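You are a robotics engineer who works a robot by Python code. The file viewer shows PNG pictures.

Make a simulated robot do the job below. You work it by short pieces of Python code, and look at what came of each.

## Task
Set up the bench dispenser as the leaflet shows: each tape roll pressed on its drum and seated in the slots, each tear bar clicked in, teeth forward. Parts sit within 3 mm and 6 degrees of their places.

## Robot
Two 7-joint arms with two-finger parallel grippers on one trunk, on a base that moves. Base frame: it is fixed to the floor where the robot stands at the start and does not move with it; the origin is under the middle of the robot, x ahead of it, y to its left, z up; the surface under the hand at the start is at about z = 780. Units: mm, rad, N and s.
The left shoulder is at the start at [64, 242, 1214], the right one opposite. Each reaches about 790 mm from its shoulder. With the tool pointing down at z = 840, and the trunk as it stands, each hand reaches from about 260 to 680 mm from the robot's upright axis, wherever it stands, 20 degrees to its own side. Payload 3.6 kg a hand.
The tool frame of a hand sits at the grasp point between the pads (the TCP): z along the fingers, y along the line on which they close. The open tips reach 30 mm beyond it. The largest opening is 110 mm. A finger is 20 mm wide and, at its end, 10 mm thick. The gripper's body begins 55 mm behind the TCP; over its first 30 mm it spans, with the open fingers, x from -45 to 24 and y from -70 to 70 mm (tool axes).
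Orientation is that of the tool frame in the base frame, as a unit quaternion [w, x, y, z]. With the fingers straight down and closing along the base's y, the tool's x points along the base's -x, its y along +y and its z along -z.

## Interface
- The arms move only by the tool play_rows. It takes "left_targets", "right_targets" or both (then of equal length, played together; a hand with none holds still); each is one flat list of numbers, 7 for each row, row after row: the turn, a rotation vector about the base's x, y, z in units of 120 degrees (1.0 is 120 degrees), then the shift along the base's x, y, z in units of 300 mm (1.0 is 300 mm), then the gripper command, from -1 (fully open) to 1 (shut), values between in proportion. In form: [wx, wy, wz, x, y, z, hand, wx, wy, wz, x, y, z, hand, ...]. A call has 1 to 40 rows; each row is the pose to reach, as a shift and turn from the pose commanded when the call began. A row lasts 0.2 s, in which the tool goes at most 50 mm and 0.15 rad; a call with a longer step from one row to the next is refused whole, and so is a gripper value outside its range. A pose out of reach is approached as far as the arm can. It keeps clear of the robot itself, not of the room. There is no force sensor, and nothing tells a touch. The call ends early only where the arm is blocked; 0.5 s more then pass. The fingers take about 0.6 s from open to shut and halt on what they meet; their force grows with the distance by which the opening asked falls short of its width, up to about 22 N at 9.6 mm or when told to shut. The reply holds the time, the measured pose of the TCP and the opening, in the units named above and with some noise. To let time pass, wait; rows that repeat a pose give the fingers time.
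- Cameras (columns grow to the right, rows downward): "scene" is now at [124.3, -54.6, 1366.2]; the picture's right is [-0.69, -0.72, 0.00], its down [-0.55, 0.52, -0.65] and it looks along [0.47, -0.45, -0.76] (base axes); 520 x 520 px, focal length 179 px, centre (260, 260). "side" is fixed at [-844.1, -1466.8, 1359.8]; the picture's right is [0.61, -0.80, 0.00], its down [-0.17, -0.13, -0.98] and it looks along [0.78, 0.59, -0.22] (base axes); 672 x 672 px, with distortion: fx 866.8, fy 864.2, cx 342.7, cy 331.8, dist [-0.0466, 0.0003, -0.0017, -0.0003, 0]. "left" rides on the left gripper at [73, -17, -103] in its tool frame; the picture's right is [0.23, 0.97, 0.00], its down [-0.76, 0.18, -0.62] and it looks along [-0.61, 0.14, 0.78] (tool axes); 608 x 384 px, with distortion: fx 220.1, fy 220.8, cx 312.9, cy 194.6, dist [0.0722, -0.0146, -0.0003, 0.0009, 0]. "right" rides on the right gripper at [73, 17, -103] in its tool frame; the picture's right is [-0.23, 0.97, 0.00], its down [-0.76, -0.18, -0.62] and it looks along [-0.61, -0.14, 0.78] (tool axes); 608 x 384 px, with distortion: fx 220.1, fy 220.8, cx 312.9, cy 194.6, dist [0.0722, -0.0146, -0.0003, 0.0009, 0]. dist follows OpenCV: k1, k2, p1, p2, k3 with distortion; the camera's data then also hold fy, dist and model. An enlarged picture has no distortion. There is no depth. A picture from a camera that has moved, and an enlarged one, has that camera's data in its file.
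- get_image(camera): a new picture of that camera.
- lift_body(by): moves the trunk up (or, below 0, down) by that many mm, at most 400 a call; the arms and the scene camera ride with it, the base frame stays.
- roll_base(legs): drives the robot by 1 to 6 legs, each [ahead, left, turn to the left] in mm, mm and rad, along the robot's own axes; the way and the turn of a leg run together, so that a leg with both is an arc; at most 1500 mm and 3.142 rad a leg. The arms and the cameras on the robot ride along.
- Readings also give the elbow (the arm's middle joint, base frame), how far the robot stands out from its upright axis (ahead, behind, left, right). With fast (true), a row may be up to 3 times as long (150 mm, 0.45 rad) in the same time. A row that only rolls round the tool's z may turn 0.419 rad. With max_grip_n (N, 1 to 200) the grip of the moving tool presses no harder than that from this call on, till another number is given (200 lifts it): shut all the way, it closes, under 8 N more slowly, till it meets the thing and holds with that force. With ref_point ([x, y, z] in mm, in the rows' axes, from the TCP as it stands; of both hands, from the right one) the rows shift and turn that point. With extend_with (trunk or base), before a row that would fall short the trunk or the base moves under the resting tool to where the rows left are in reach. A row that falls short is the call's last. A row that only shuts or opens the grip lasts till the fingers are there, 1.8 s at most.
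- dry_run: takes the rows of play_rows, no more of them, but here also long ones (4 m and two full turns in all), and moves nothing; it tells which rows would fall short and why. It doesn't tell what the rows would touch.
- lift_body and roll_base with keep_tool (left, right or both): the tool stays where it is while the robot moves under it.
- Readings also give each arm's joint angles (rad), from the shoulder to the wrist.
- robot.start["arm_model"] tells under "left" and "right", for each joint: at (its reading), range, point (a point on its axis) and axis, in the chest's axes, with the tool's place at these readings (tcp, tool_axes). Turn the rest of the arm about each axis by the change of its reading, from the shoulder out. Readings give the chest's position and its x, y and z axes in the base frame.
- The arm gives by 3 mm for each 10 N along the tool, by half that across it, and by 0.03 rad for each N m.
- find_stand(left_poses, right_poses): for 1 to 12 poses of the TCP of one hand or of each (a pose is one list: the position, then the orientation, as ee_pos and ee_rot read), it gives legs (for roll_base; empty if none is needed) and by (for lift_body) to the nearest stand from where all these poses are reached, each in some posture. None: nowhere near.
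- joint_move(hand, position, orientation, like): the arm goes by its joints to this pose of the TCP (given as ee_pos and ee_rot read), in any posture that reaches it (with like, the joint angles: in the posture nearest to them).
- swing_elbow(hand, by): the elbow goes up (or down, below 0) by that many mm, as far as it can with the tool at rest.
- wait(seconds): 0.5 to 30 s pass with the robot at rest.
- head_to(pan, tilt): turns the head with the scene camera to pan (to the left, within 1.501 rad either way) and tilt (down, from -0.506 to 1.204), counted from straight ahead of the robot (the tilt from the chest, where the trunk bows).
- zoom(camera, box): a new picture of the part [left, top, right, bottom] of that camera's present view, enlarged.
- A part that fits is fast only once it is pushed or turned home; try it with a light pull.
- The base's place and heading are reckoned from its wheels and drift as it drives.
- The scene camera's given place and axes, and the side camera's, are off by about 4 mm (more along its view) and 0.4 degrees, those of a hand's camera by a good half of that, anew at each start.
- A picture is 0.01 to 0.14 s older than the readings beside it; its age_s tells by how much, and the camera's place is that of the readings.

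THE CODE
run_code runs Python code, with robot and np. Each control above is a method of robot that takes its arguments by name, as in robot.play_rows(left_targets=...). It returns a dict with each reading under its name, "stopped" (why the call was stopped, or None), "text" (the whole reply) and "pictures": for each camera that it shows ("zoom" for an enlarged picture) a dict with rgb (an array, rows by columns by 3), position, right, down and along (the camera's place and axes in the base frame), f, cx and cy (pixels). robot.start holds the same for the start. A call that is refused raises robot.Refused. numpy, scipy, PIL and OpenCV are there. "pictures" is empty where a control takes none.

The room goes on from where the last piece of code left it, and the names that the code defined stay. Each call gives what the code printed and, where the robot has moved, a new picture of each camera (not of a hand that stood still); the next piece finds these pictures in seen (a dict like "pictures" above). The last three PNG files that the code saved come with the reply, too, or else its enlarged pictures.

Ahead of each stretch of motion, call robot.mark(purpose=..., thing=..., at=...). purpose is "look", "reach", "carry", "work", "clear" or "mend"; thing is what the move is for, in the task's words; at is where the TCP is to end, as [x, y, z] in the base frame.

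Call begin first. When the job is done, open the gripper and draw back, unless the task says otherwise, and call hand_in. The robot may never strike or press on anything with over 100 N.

Request:
begin()

```text
The code runs in /workdir/runs/start0.
time: 0.0
left_ee_pos: [347.9, -28.9, 1230.2]
left_ee_rot: [0.0, 0.0, 1.0, 0.0]
left_gripper_width: 110.1
left_joint angles: [2.389, 0.143, -1.639, 1.684, 2.85, -1.862, 2.098]
left_elbow: [306.1, 256.7, 1410.8]
right_ee_pos: [350.5, -390.5, 1139.8]
right_ee_rot: [-0.001, 0.0, 1.0, 0.0]
right_gripper_width: 109.9
right_joint angles: [1.403, 1.415, -0.838, 2.129, 2.838, -2.592, 1.798]
right_elbow: [134.9, -546.5, 1211.9]
trunk travel left (down, up): [-329.0, 434.0]
robot x, y, heading: [-0.4, -1.0, -0.002]
stands out: [406.0, 270.0, 312.0, 617.0]
chest position: [44.3, 0.1, 1215.0]
chest axes: [[0.9924, 0.0, -0.1229], [0.0, 1.0, 0.0002], [0.1229, -0.0002, 0.9924]]
head pan, tilt: [-0.763, 0.859]
at 0 s; pictures: scene, right, left, side
```

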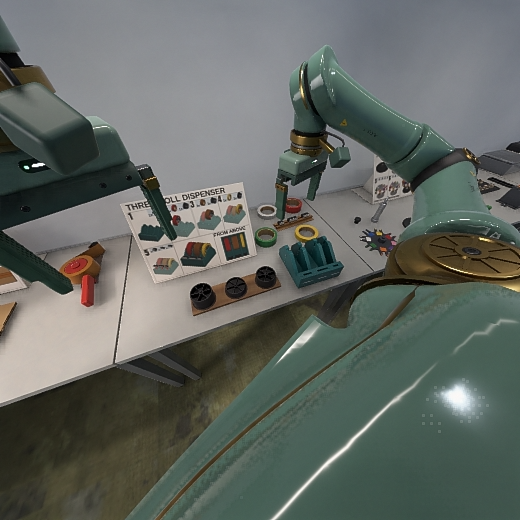

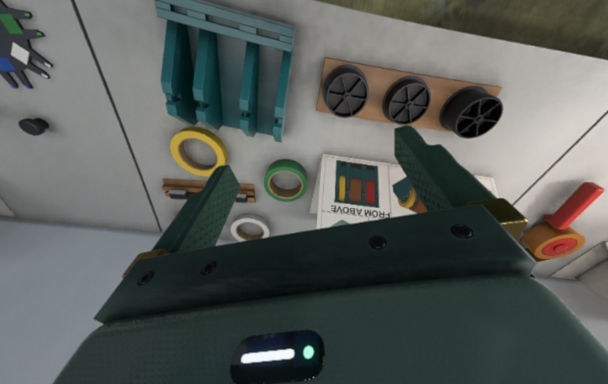

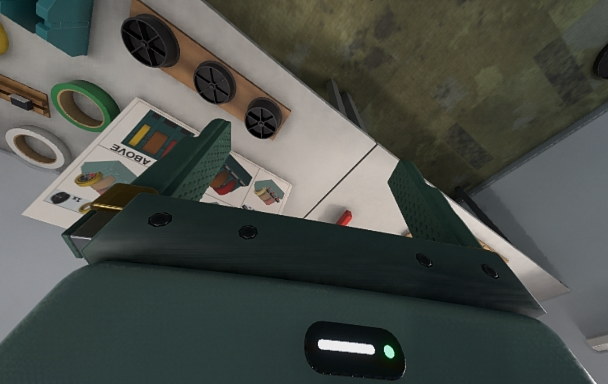

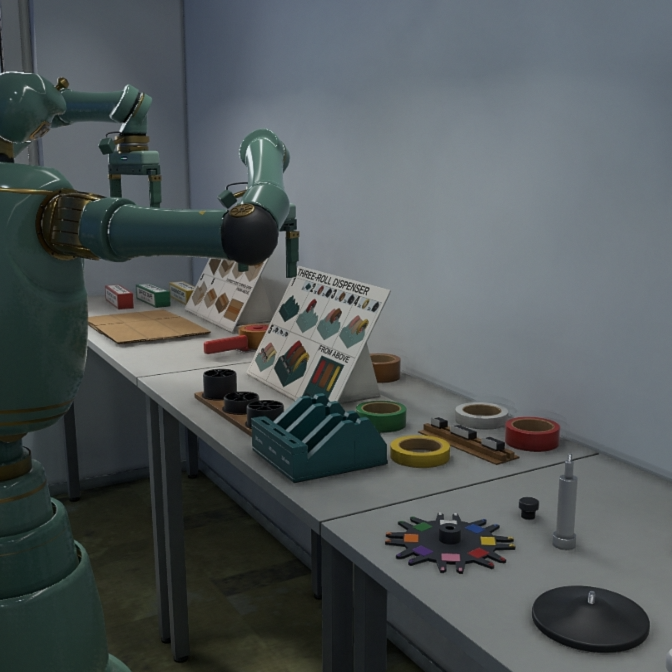

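```python
from PIL import Image
import cv2, json
print(robot.start.keys())
for k,p in robot.start['pictures'].items():
    print(k,{a:(b if a!='rgb' else b.shape) for a,b in p.items()})
def Z(cam,box,name=None):
    r=robot.zoom(camera=cam,box=box)
    p=r['pictures']['zoom']
    if name: Image.fromarray(p['rgb']).save(name)
    return p
z1=Z('scene',[115,170,265,320],'z1.png')
z2=Z('side',[240,255,400,415],'z2.png')
z3=Z('scene',[240,180,360,300],'z3.png')
print({a:(b if a!='rgb' else b.shape) for a,b in z1.items()})
```

```text
dict_keys(['stopped', 'text', 'time', 'left_ee_pos', 'left_ee_rot', 'left_gripper_width', 'left_joint angles', 'left_elbow', 'right_ee_pos', 'right_ee_rot', 'right_gripper_width', 'right_joint angles', 'right_elbow', 'trunk travel left (down, up)', 'robot x, y, heading', 'stands out', 'chest position', 'chest axes', 'head pan, tilt', 'pictures', 'arm_model'])
scene {'position': array([ 124.3,  -54.6, 1366.2]), 'right': array([-6.909e-01, -7.229e-01,  1.000e-04]), 'down': array([-0.5471,  0.5228, -0.6537]), 'along': array([ 0.4725, -0.4518, -0.7568]), 'f': 179.1, 'cx': 260.0, 'cy': 260.0, 'age_s': 0.104, 'rgb': (520, 520, 3)}
right {'position': array([ 276.9, -374.6, 1242.3]), 'right': array([ 0.2267,  0.974 , -0.0012]), 'down': array([ 0.7626, -0.1768,  0.6223]), 'along': array([ 0.6059, -0.142 , -0.7829]), 'f': 220.1, 'cx': 312.9, 'cy': 194.6, 'fy': 220.8, 'dist': array([ 0.0722, -0.0146, -0.0003,  0.0009,  0.    ]), 'model': 'radial', 'age_s': 0.093, 'rgb': (384, 608, 3)}
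left {'position': array([ 273.4,  -45.8, 1333.1]), 'right': array([-2.248e-01,  9.744e-01,  7.000e-04]), 'down': array([0.7613, 0.1752, 0.6243]), 'along': array([ 0.6082,  0.1408, -0.7812]), 'f': 220.1, 'cx': 312.9, 'cy': 194.6, 'fy': 220.8, 'dist': array([ 0.0722, -0.0146, -0.0003,  0.0009,  0.    ]), 'model': 'radial', 'age_s': 0.091, 'rgb': (384, 608, 3)}
side {'position': array([ -844.1, -1466.8,  1359.8]), 'right': array([ 0.6055, -0.7958,  0.    ]), 'down': array([-0.1725, -0.1313, -0.9762]), 'along': array([ 0.7769,  0.5911, -0.2168]), 'f': 866.8, 'cx': 342.7, 'cy': 331.8, 'fy': 864.2, 'dist': array([-0.0466,  0.0003, -0.0017, -0.0003,  0.    ]), 'model': 'radial', 'age_s': 0.103, 'rgb': (672, 672, 3)}
{'position': array([ 124.3,  -54.6, 1366.2]), 'right': array([-6.909e-01, -7.229e-01,  1.000e-04]), 'down': array([-0.5471,  0.5228, -0.6537]), 'along': array([ 0.4725, -0.4518, -0.7568]), 'f': 621.0, 'cx': 502.7, 'cy': 312.0, 'age_s': 0.104, 'rgb': (520, 520, 3)}
at 0 s; pictures: z1.png, z2.png, z3.png
```

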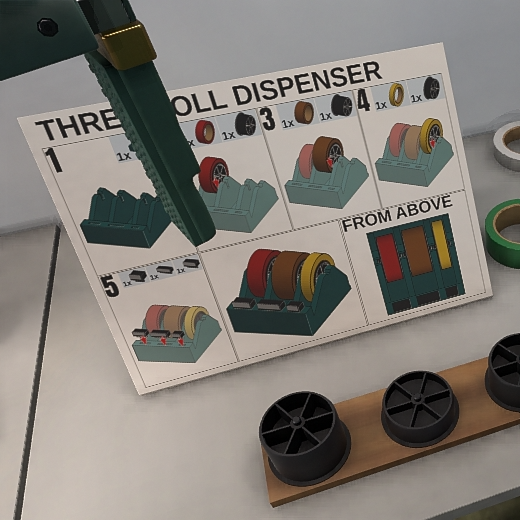

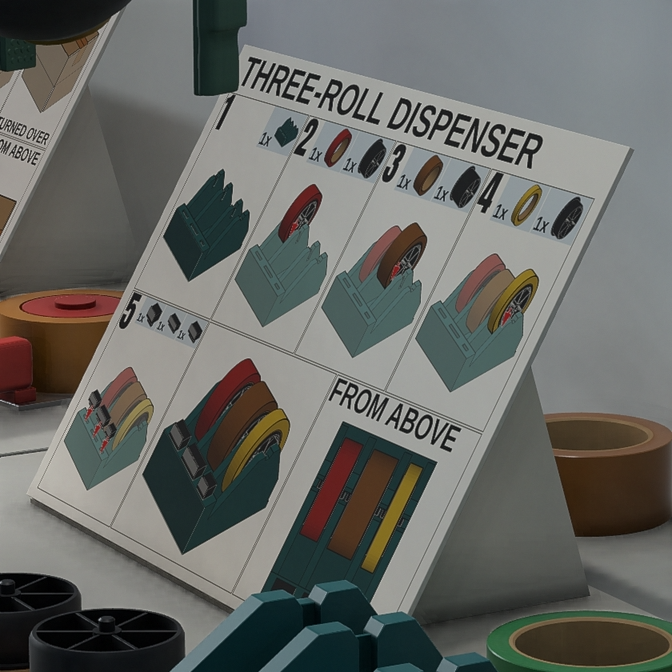

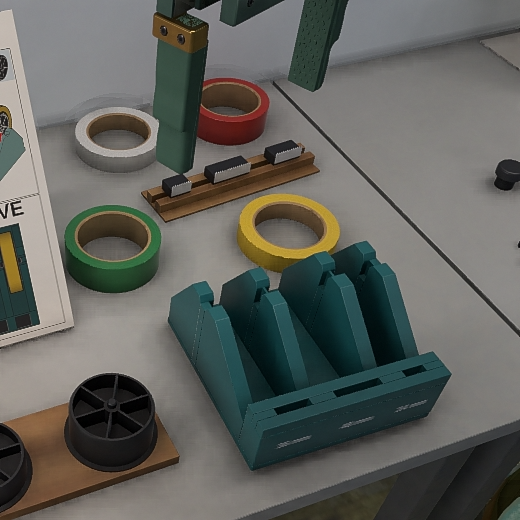

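```python
def ZZ(cam,box,name,scale=2):
    p=Z(cam,box)
    im=Image.fromarray(p['rgb']); 
    im=im.resize((int(im.width*scale),int(im.height*scale)),Image.LANCZOS); im.save(name)
    return p
a=ZZ('scene',[160,185,250,275],'z1.png')
b=ZZ('scene',[135,220,215,290],'z2.png')
c=ZZ('side',[300,275,395,370],'z3.png',1.5)
```

```text
at 0 s; pictures: z1.png, z2.png, z3.png
```

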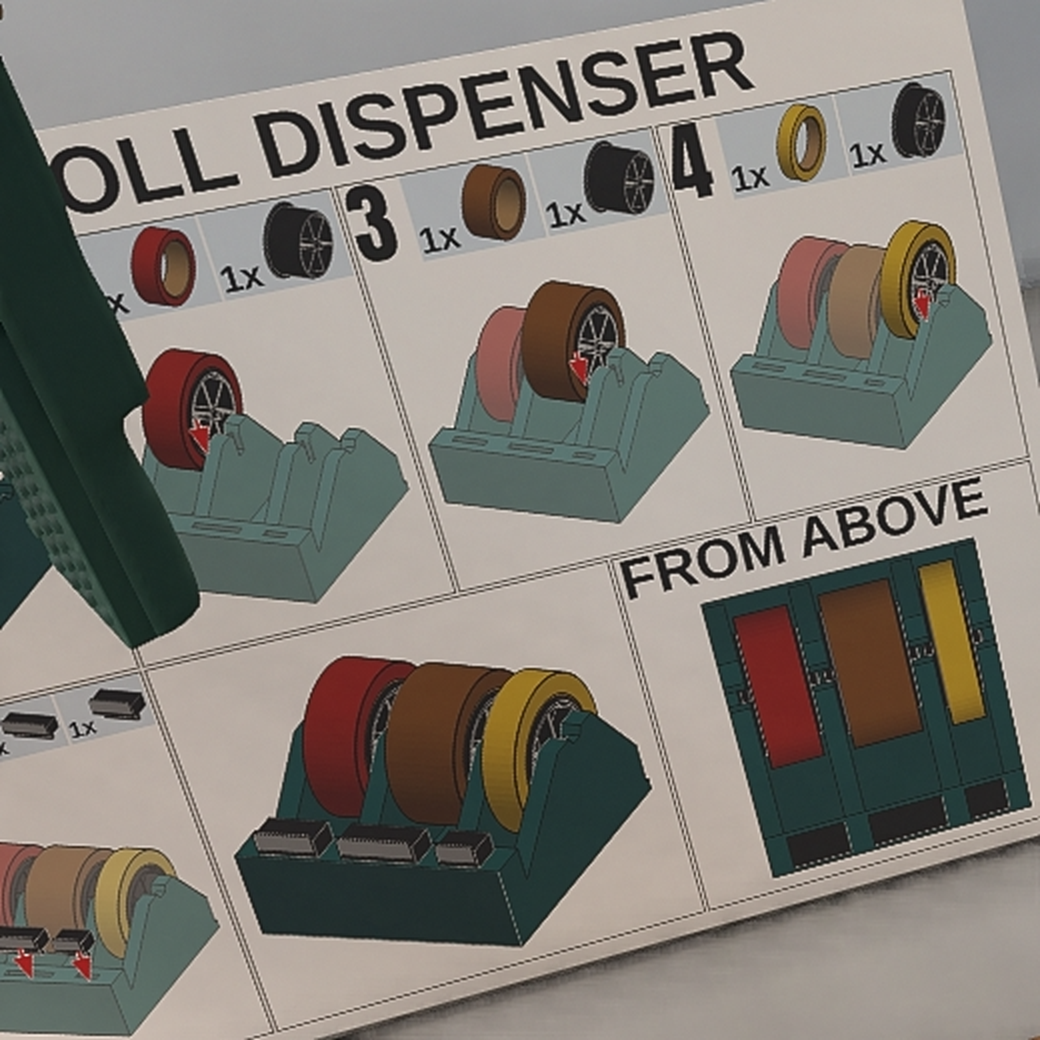

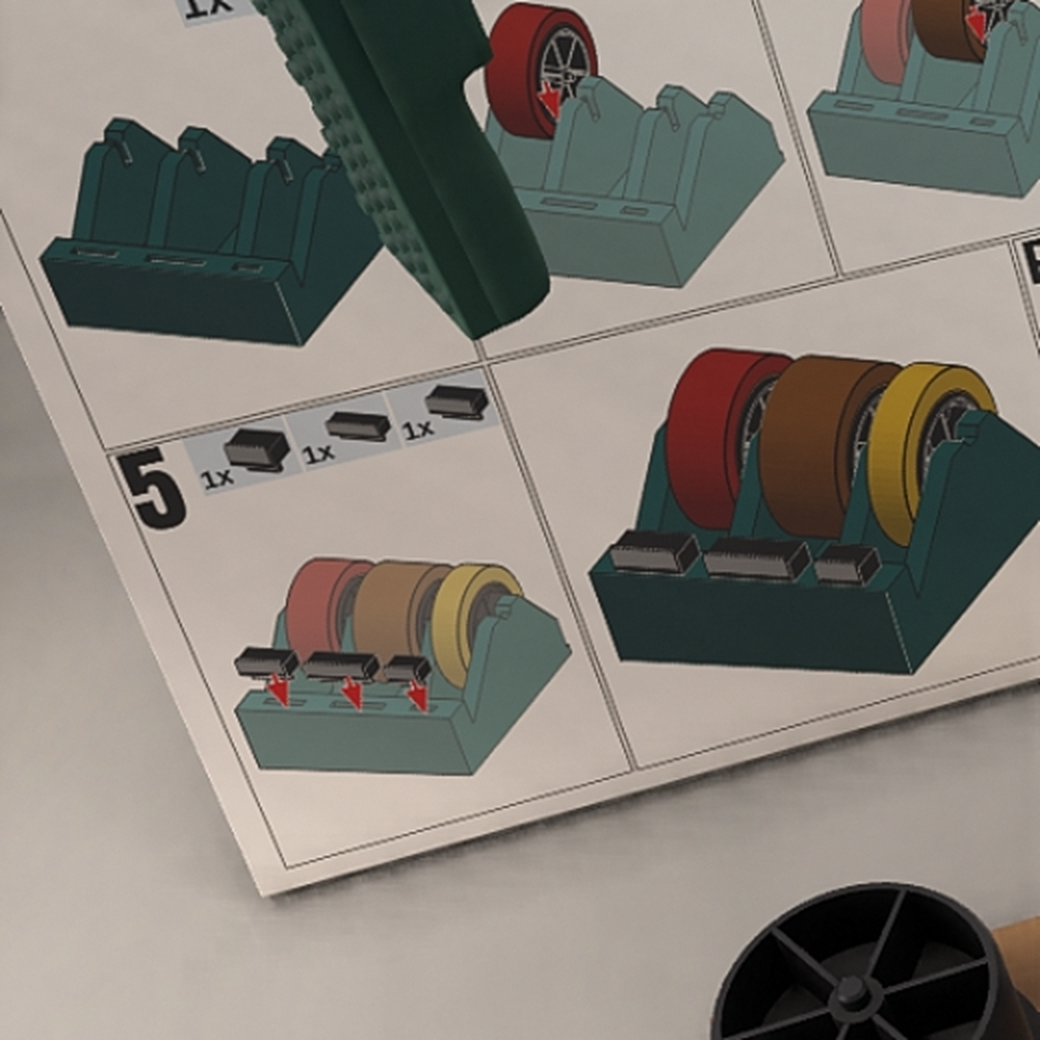

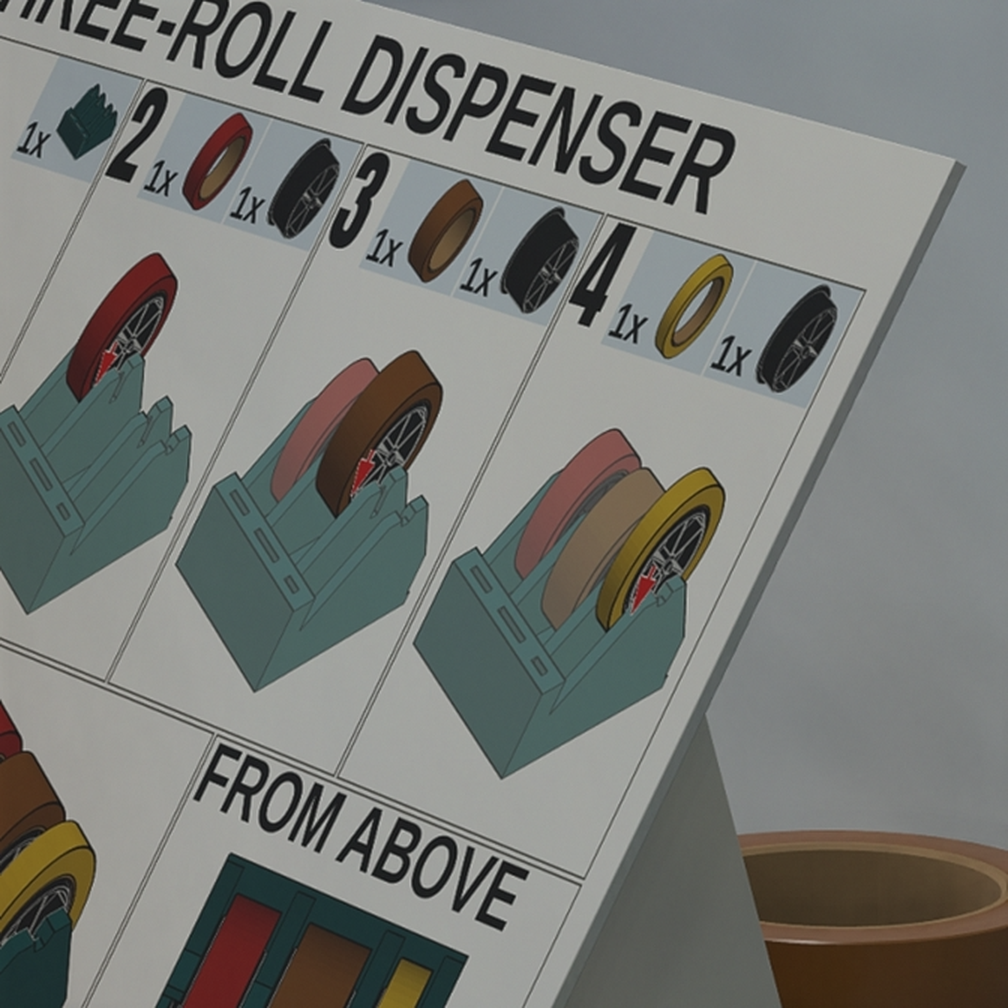

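```python
P={}
P['s_drums']=ZZ('scene',[185,240,287,342],'z1.png')
P['d_drums']=ZZ('side',[188,350,300,462],'z2.png',1.5)
P['r_drums']=ZZ('right',[310,30,510,156],'z3.png',2)
```

```text
at 0 s; pictures: z1.png, z2.png, z3.png
```

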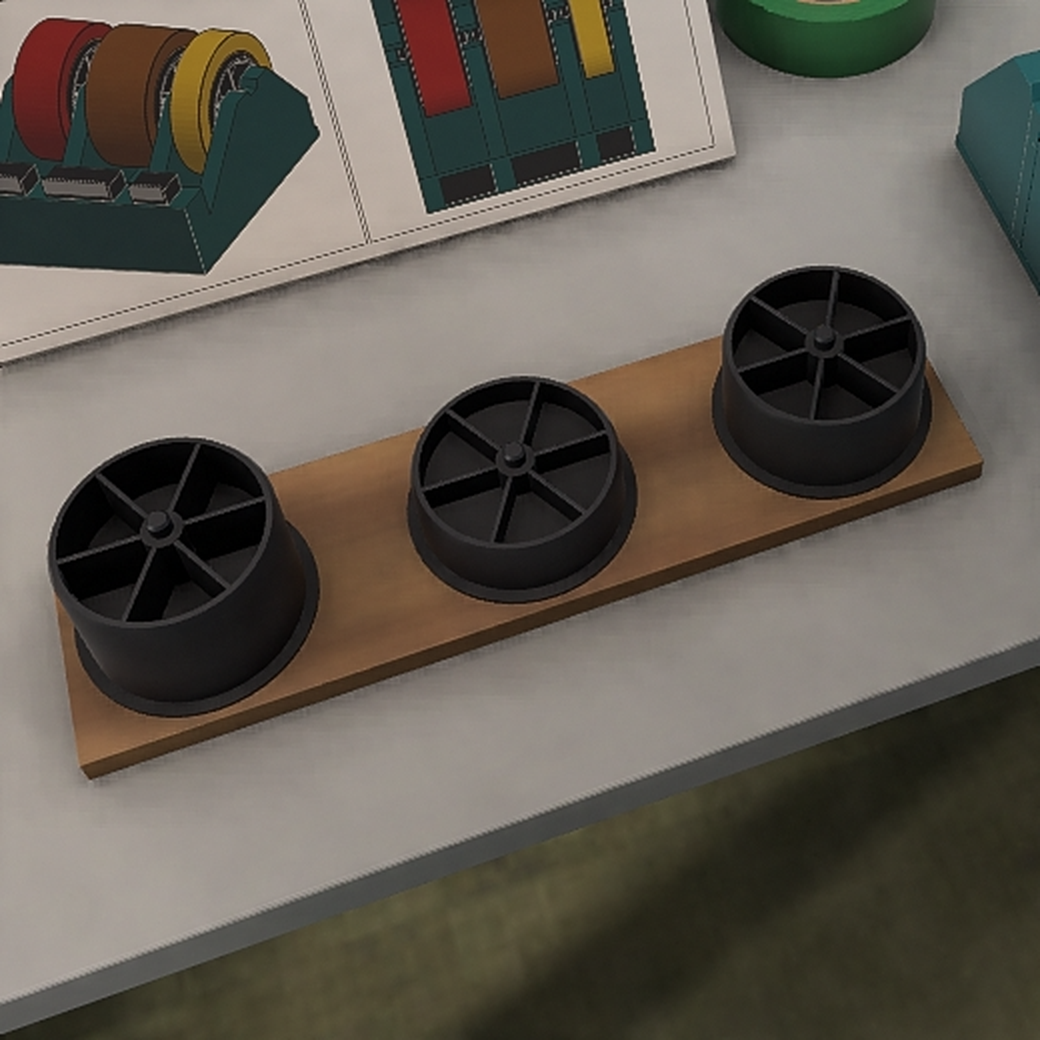

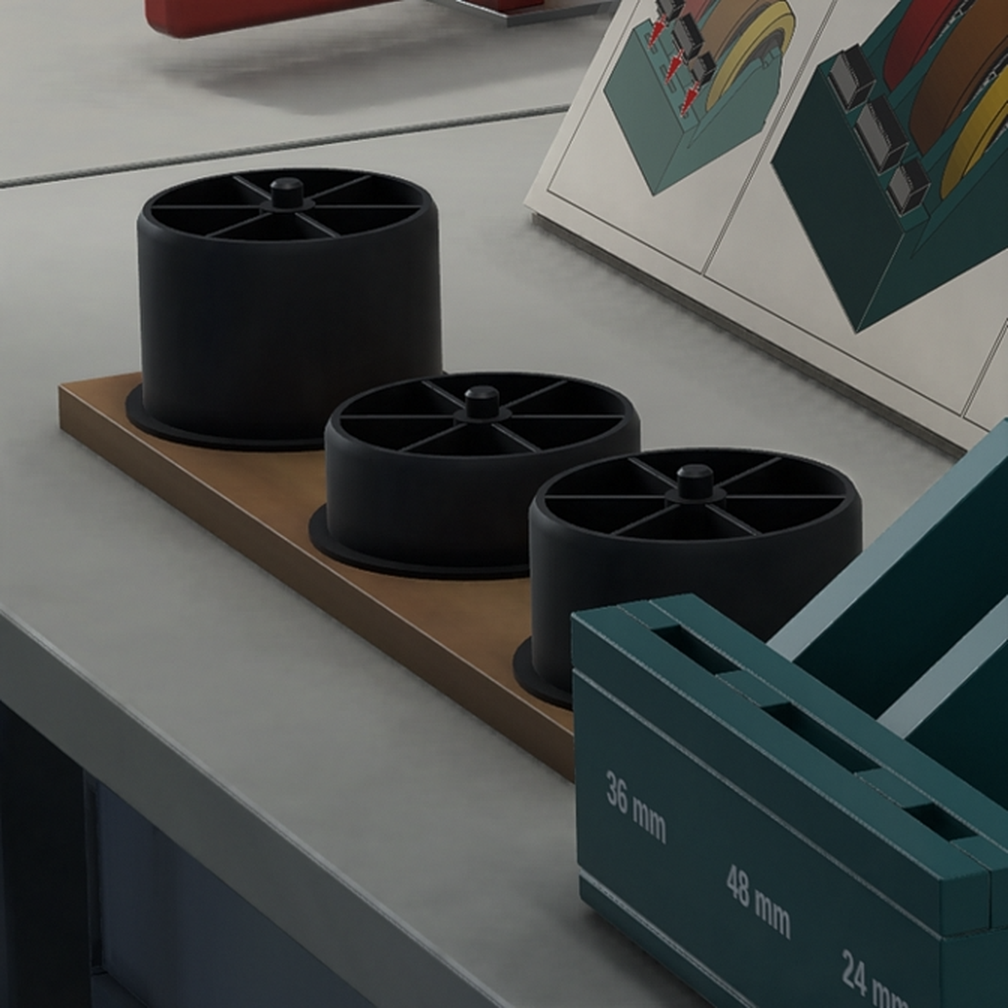

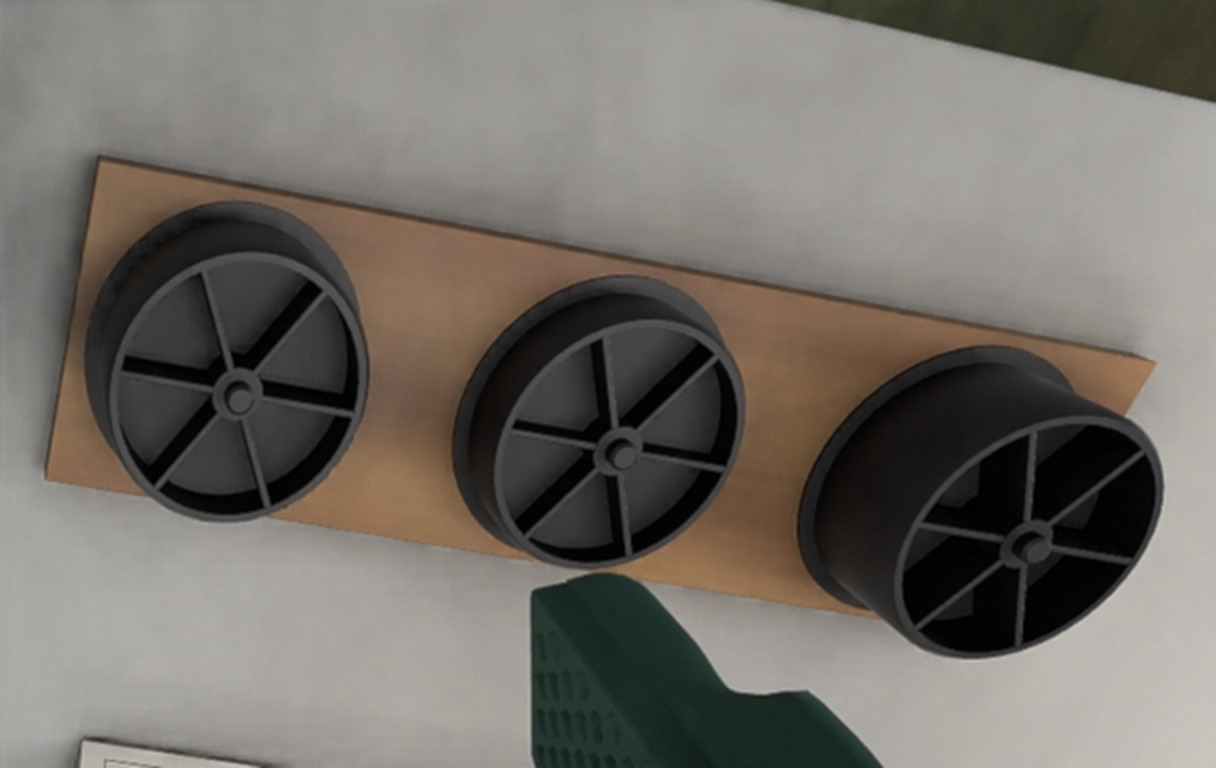

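```python
P['s_disp']=ZZ('scene',[268,220,355,307],'z1.png')
P['d_disp']=ZZ('side',[245,360,395,510],'z2.png',1.5)
P['r_disp']=ZZ('right',[110,0,340,145],'z3.png',2)
```

```text
at 0 s; pictures: z1.png, z2.png, z3.png
```

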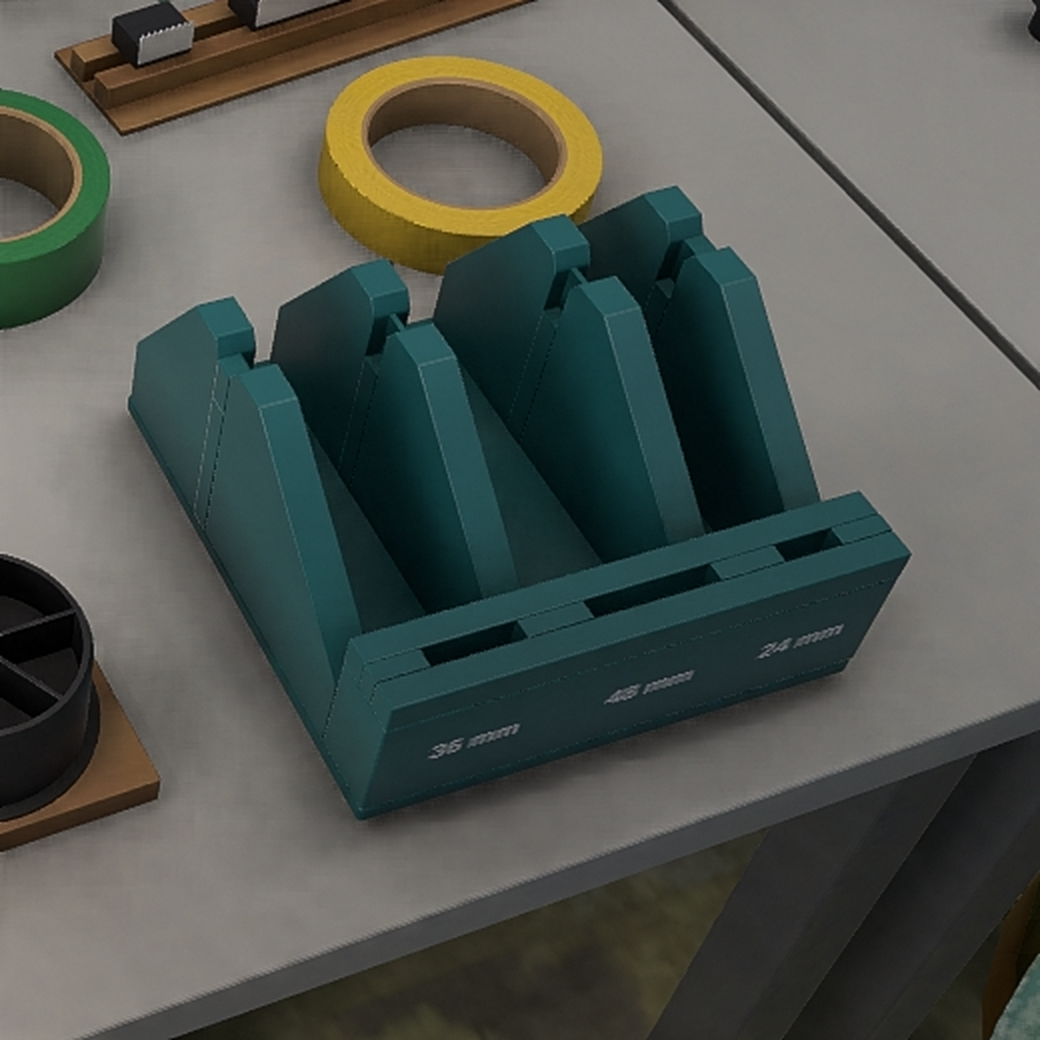

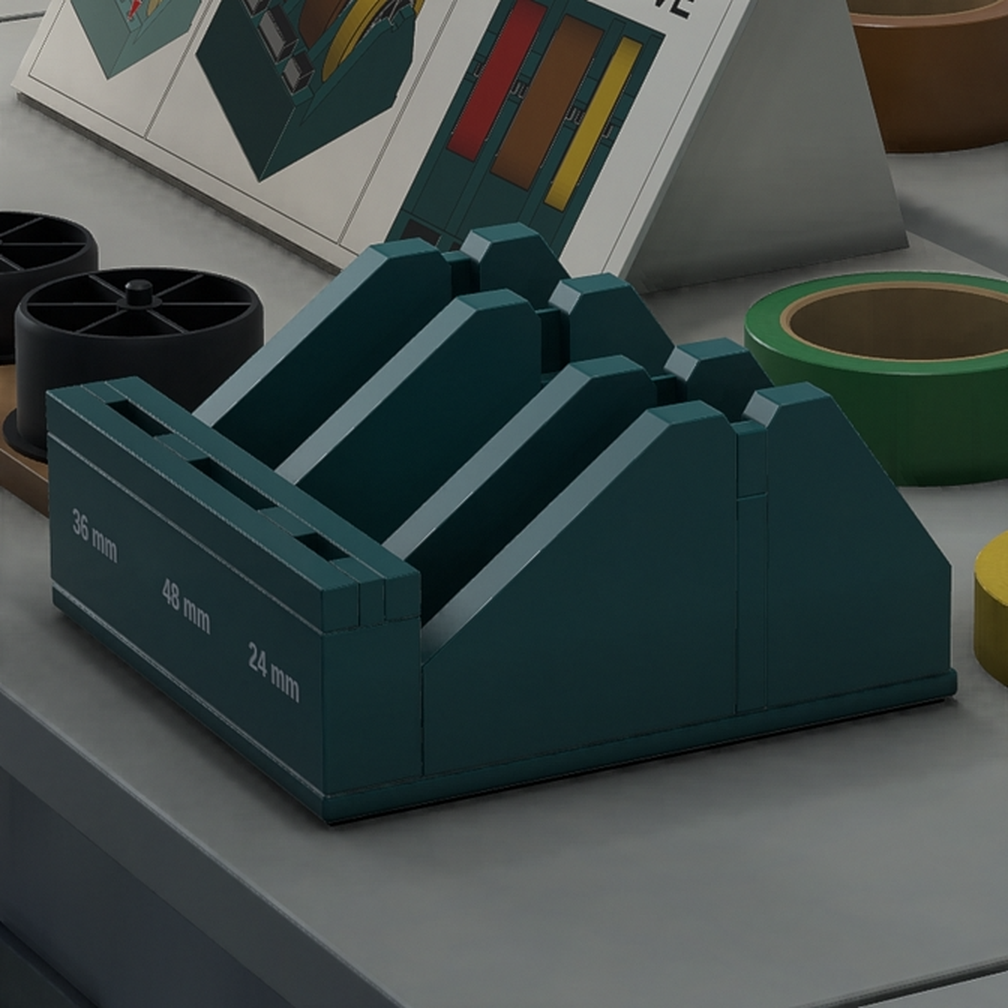

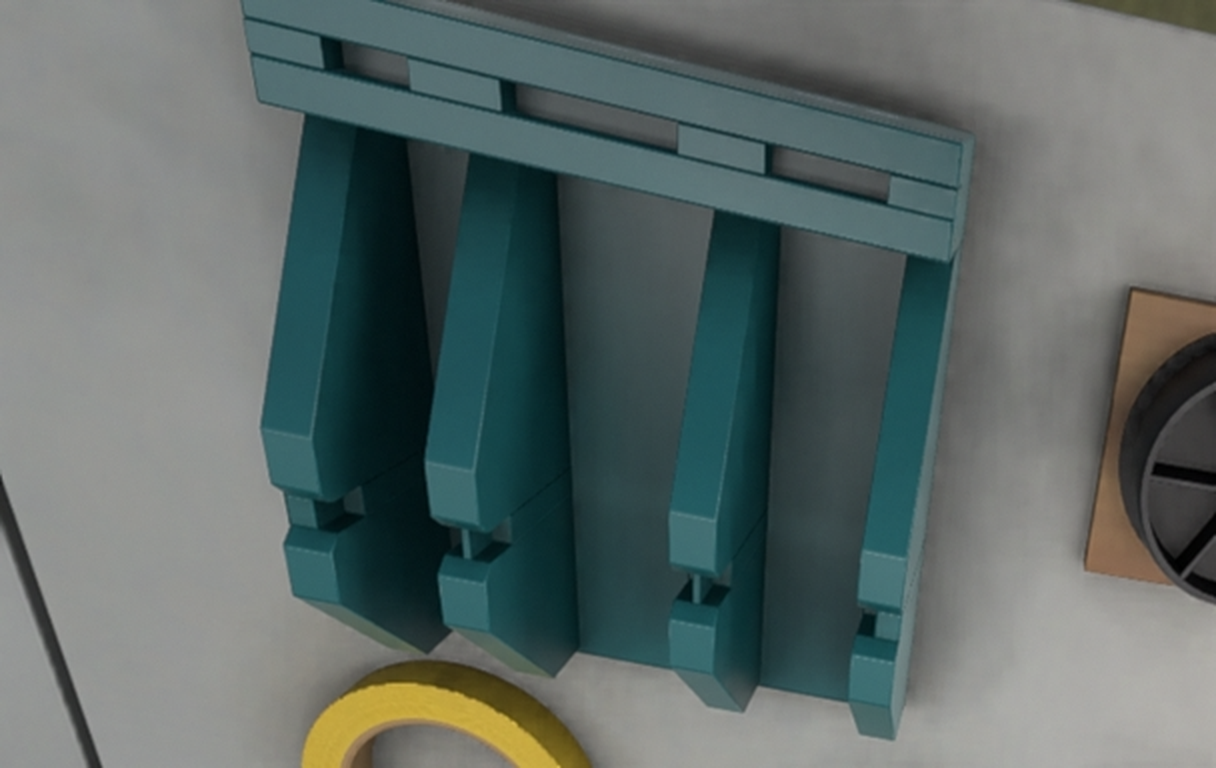

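```python
P['s_rolls']=ZZ('scene',[245,180,332,267],'z1.png')
P['d_rolls']=ZZ('side',[345,320,570,545],'z2.png',1.5)
P['d_bars']=ZZ('side',[413,380,525,492],'z3.png',1.5)
```

```text
at 0 s; pictures: z1.png, z2.png, z3.png
```

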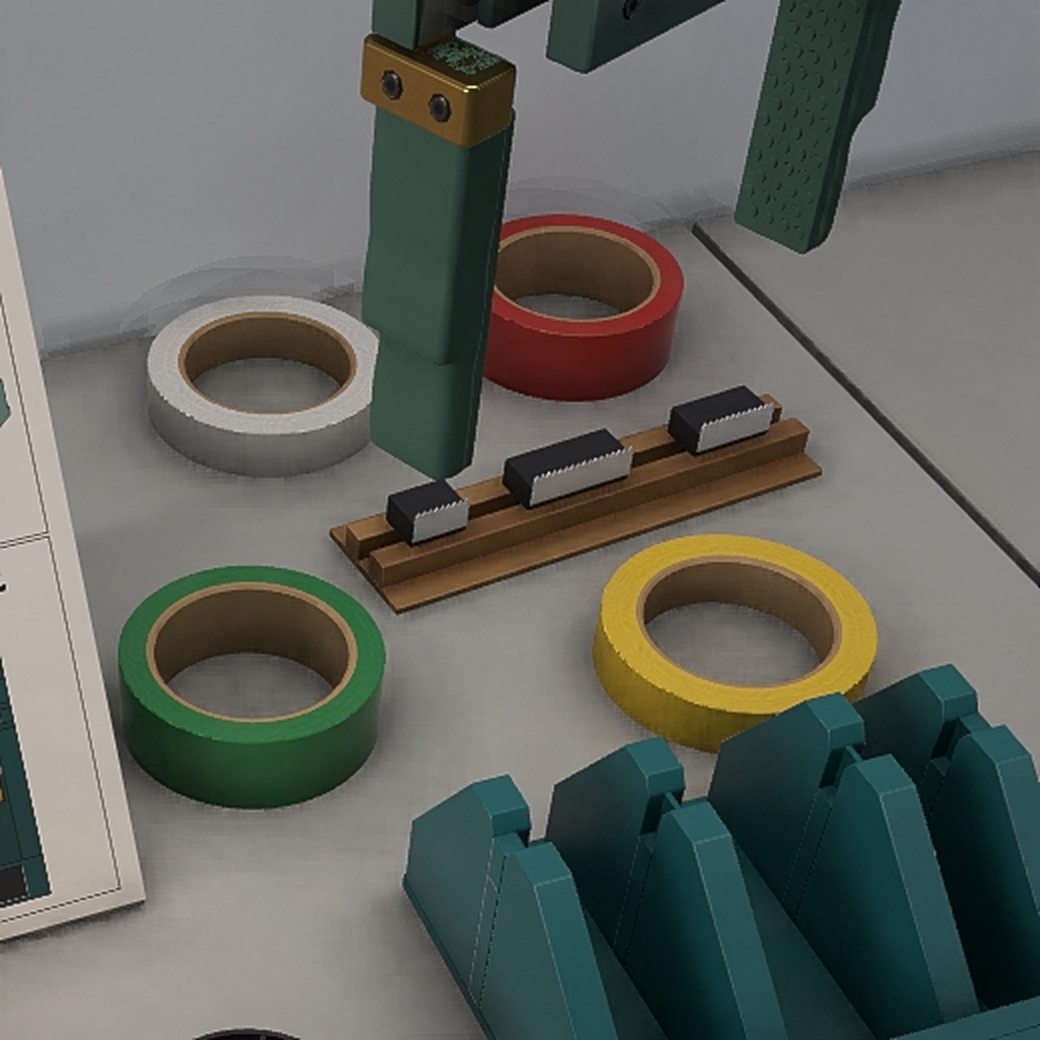

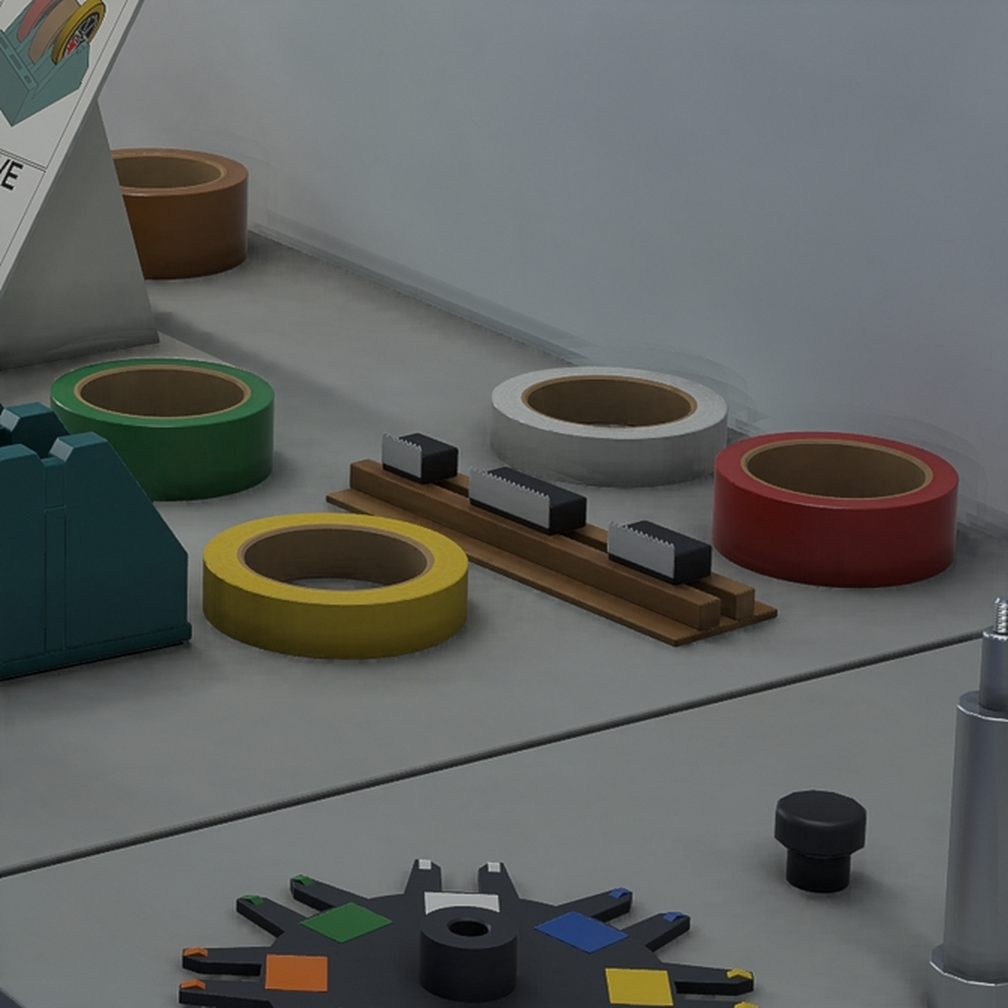

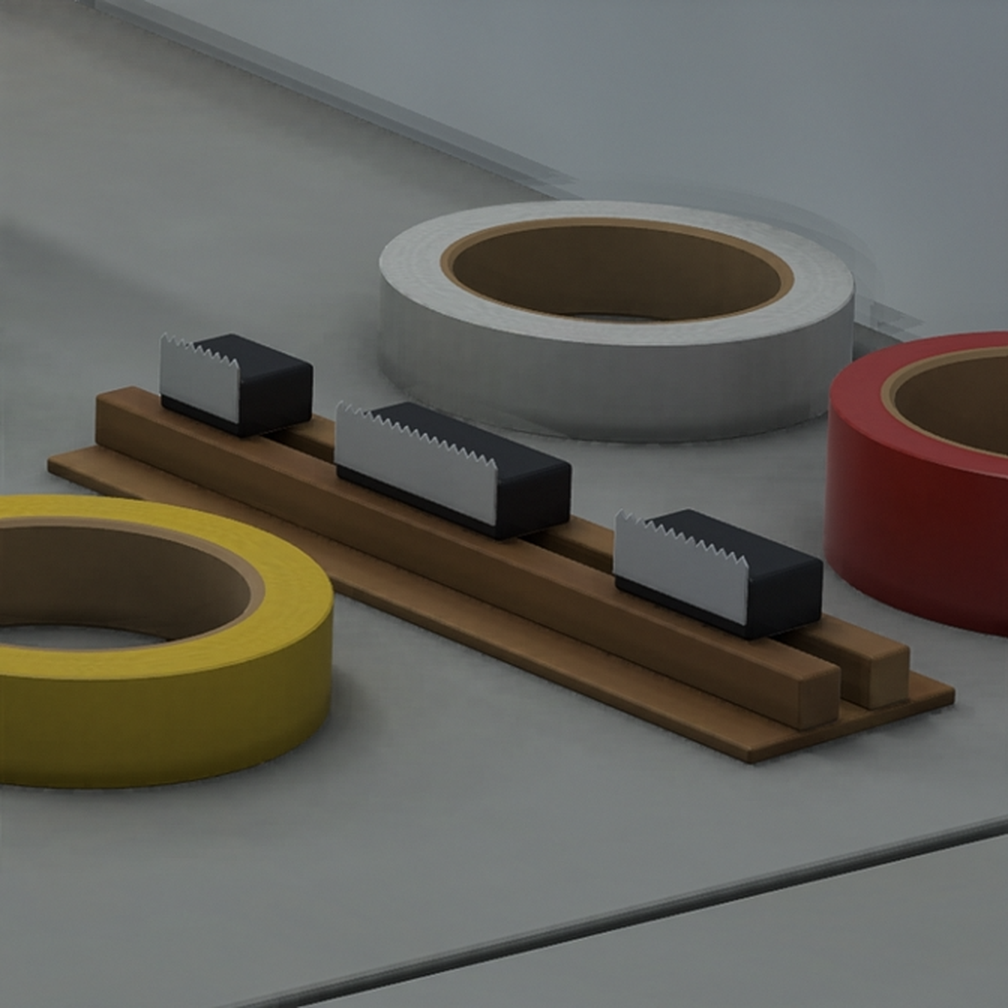

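```python
from scipy.spatial.transform import Rotation as Rot
from scipy.optimize import least_squares
np.set_printoptions(precision=2,suppress=True,linewidth=150)
def camR(p):
    R=np.array([p['right'],p['down'],p['along']],float).T
    U,_,V=np.linalg.svd(R); return U@V
def ray(p,uv,s=1):
    u,v=np.array(uv,float)/s
    if 'dist' in p:
        K=np.array([[p['f'],0,p['cx']],[0,p['fy'],p['cy']],[0,0,1]])
        x,y=cv2.undistortPoints(np.array([[[u,v]]]),K,np.array(p['dist']))[0,0]
    else:
        x=(u-p['cx'])/p['f']; y=(v-p['cy'])/p.get('fy',p['f'])
    d=camR(p)@np.array([x,y,1]); return np.array(p['position'],float),d/np.linalg.norm(d)
def proj(p,X,s=1):
    X=np.atleast_2d(X).astype(float)
    c=(X-p['position'])@camR(p)
    x=c[:,0]/c[:,2]; y=c[:,1]/c[:,2]
    if 'dist' in p:
        k1,k2,p1,p2,k3=p['dist']; r2=x*x+y*y; g=1+k1*r2+k2*r2*r2+k3*r2**3
        x,y=x*g+2*p1*x*y+p2*(r2+2*x*x), y*g+p1*(r2+2*y*y)+2*p2*x*y
    return np.stack([x*p['f']+p['cx'],y*p.get('fy',p['f'])+p['cy']],1)*s
def onz(p,uv,z,s=1):
    o,d=ray(p,uv,s); return o+d*(z-o[2])/d[2]
def tri(*obs):
    A=np.zeros((3,3));b=np.zeros(3);L=[]
    for p,uv,s in obs:
        o,d=ray(p,uv,s);M=np.eye(3)-np.outer(d,d);A+=M;b+=M@o;L.append((o,M))
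    X=np.linalg.solve(A,b); return X,np.array([np.linalg.norm(M@(X-o)) for o,M in L])
for n,a,b,c in [('big',(157,519),(287,181),(1037,549)),('small',(513,451),(482,390),(623,455)),('mid',(824,333),(695,469),(239,399))]:
    print(n,tri((P['s_drums'],a,2),(P['d_drums'],b,1.5),(P['r_drums'],c,2)),tri((P['s_drums'],a,2),(P['r_drums'],c,2)))
for n,a,b,c in [('FTL',(389,709),(47,389),(962,141)),('BTL',(352,637),(135,376),(949,259)),('BTR',(860,491),(420,573),(259,100))]:
    print(n,tri((P['s_disp'],a,2),(P['d_disp'],b,1.5),(P['r_disp'],c,2)),tri((P['s_disp'],a,2),(P['r_disp'],c,2)))
print('FTR',tri((P['s_disp'],(911,553),2),(P['d_disp'],(322,590),1.5)))
for n,a,b in [('yel',(738,622),(335,558)),('red',(575,274),(836,469)),('white',(268,362),(608,401)),('green',(252,652),(162,392))]:
    print(n,tri((P['s_rolls'],a,2),(P['d_rolls'],b,1.5)))
print('brown',onz(P['d_rolls'],(150,171),828,1.5))
print('rail corner',tri((P['s_rolls'],(397,610),2),(P['d_bars'],(48,459),1.5)),tri((P['s_rolls'],(821,468),2),(P['d_bars'],(750,752),1.5)))
print('leaflet top',tri((z1,(443,42),1),(z2,(630,147),1)),tri((z1,(19,118),1),(z2,(244,45),1)))
print('leaflet bot',tri((z1,(138,394),1),(z2,(26,494),1)),onz(z1,(493,296),783))
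print('wall',onz(P['s_rolls'],(695,226),780,2),onz(P['s_rolls'],(50,356),780,2),onz(P['d_rolls'],(250,232),780,1.5))
print('front edge',onz(P['s_drums'],(0,1003),780,2),onz(P['s_drums'],(1040,637),780,2),onz(P['s_disp'],(1040,700),780,2))
print(robot.start['arm_model'])
```

```text
big (array([ 478.03, -125.01,  857.97]), array([1.4 , 6.84, 6.01])) (array([ 484.49, -126.21,  851.5 ]), array([0.21, 0.21]))
small (array([ 434.28, -231.87,  833.85]), array([0.91, 6.11, 5.7 ])) (array([ 440.05, -234.17,  826.68]), array([0.49, 0.49]))
mid (array([ 390.56, -338.8 ,  845.63]), array([0.48, 5.39, 5.17])) (array([ 395.36, -342.34,  838.82]), array([0.76, 0.76]))
FTL (array([ 283.4 , -401.67,  852.6 ]), array([0.56, 5.18, 4.86])) (array([ 286.39, -406.08,  845.86]), array([0.35, 0.35]))
BTL (array([ 307.17, -413.1 ,  853.13]), array([0.78, 5.24, 4.65])) (array([ 310.24, -417.05,  848.22]), array([1.07, 1.07]))
BTR (array([ 233.99, -575.84,  851.62]), array([0.96, 4.01, 4.42])) (array([ 235.74, -583.78,  843.34]), array([1.16, 1.16]))
FTR (array([ 207.56, -562.64,  851.95]), array([2.04, 2.04]))
yel (array([ 444.1 , -666.47,  810.46]), array([0.86, 0.86]))
red (array([ 638.  , -798.57,  823.44]), array([0.13, 0.13]))
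white (array([ 696.72, -656.93,  812.47]), array([0.78, 0.78]))
green (array([ 553.48, -503.33,  823.77]), array([1.16, 1.16]))
brown [ 871.46 -273.37  828.  ]
rail corner (array([ 556.24, -591.61,  791.53]), array([1.19, 1.19])) (array([ 492.72, -798.99,  790.54]), array([1.3, 1.3]))
leaflet top (array([ 642.28, -461.05, 1051.44]), array([0.3, 0.3])) (array([ 790.62,  -83.79, 1054.02]), array([0.52, 0.52]))
leaflet bot (array([661.52, -24.6 , 798.56]), array([4.39, 4.39])) [ 516.35 -412.39  783.  ]
wall [ 665.48 -937.75  780.  ] [ 806.77 -621.56  780.  ] [ 944.63 -292.84  780.  ]
front edge [418.02  -9.81 780.  ] [ 277.76 -335.4   780.  ] [ 159.44 -609.92  780.  ]
{'left': {'at': [2.38883, 0.14224, -1.63921, 1.68459, 2.85065, -1.86314, 2.09789], 'range': [[-1.15192, 2.96706], [-0.40143, 2.56563], [-2.56563, 2.56563], [0.03491, 2.51327], [-2.86234, 2.86234], [-2.86234, 2.86234], [-3.00197, 3.00197]], 'point': [[19.5, 173.9, 0.2], [19.5, 242.0, 0.2], [82.8, 255.2, 67.8], [234.8, 257.4, 227.3], [261.2, 166.4, 246.1], [274.7, -28.9, 241.0], [281.4, -29.0, 186.4]], 'axis': [[0.0, -1.0, 0.0002], [-0.7301, 0.0002, 0.6834], [-0.6765, -0.1419, -0.7227], [0.7218, 0.0674, -0.6888], [-0.0687, 0.9973, 0.0257], [-0.8042, 0.4357, 0.4043], [-0.1229, 0.0002, 0.9924]], 'slides': [False, False, False, False, False, False, False], 'tcp': [298.0, -29.0, 52.5], 'tool_axes': [[-0.9924, 0.0001, -0.1229], [0.0001, 1.0, -0.0002], [0.1229, -0.0002, -0.9924]]}, 'right': {'at': [1.40255, 1.41529, -0.83723, 2.1286, 2.83703, -2.59216, 1.79717], 'range': [[-1.15192, 2.96706], [-0.40143, 2.56563], [-2.56563, 2.56563], [0.03491, 2.51327], [-2.86234, 2.86234], [-2.86234, 2.86234], [-3.00197, 3.00197]], 'point': [[19.4, -173.4, 0.2], [19.4, -241.5, 0.3], [33.7, -333.9, -2.1], [91.4, -546.3, 7.9], [166.0,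 -511.8, 58.9], [288.9, -390.3, 150.8], [295.7, -390.3, 96.3]], 'axis': [[0.0, -1.0, 0.0002], [-0.1671, -0.0002, -0.9859], [0.1527, -0.9879, -0.0257], [-0.5281, -0.1035, 0.8428], [0.6279, 0.6207, 0.4696], [0.8988, 0.1941, -0.3931], [0.1224, -0.0001, -0.9925]], 'slides': [False, False, False, False, False, False, False], 'tcp': [312.2, -390.3, -37.7], 'tool_axes': [[-0.9925, 0.0002, -0.1224], [0.0003, 1.0, 0.0], [0.1224, -0.0001, -0.9925]]}}
at 0 s; pictures: none, as the robot has not moved
```

```python
P['l_drums']=ZZ('left',[110,0,310,150],'z1.png',2)
P['l_rolls']=ZZ('left',[0,0,200,180],'z2.png',2)
P['r_rolls']=ZZ('right',[150,115,350,250],'z3.png',2)
```

```text
at 0 s; pictures: z1.png, z2.png, z3.png
```

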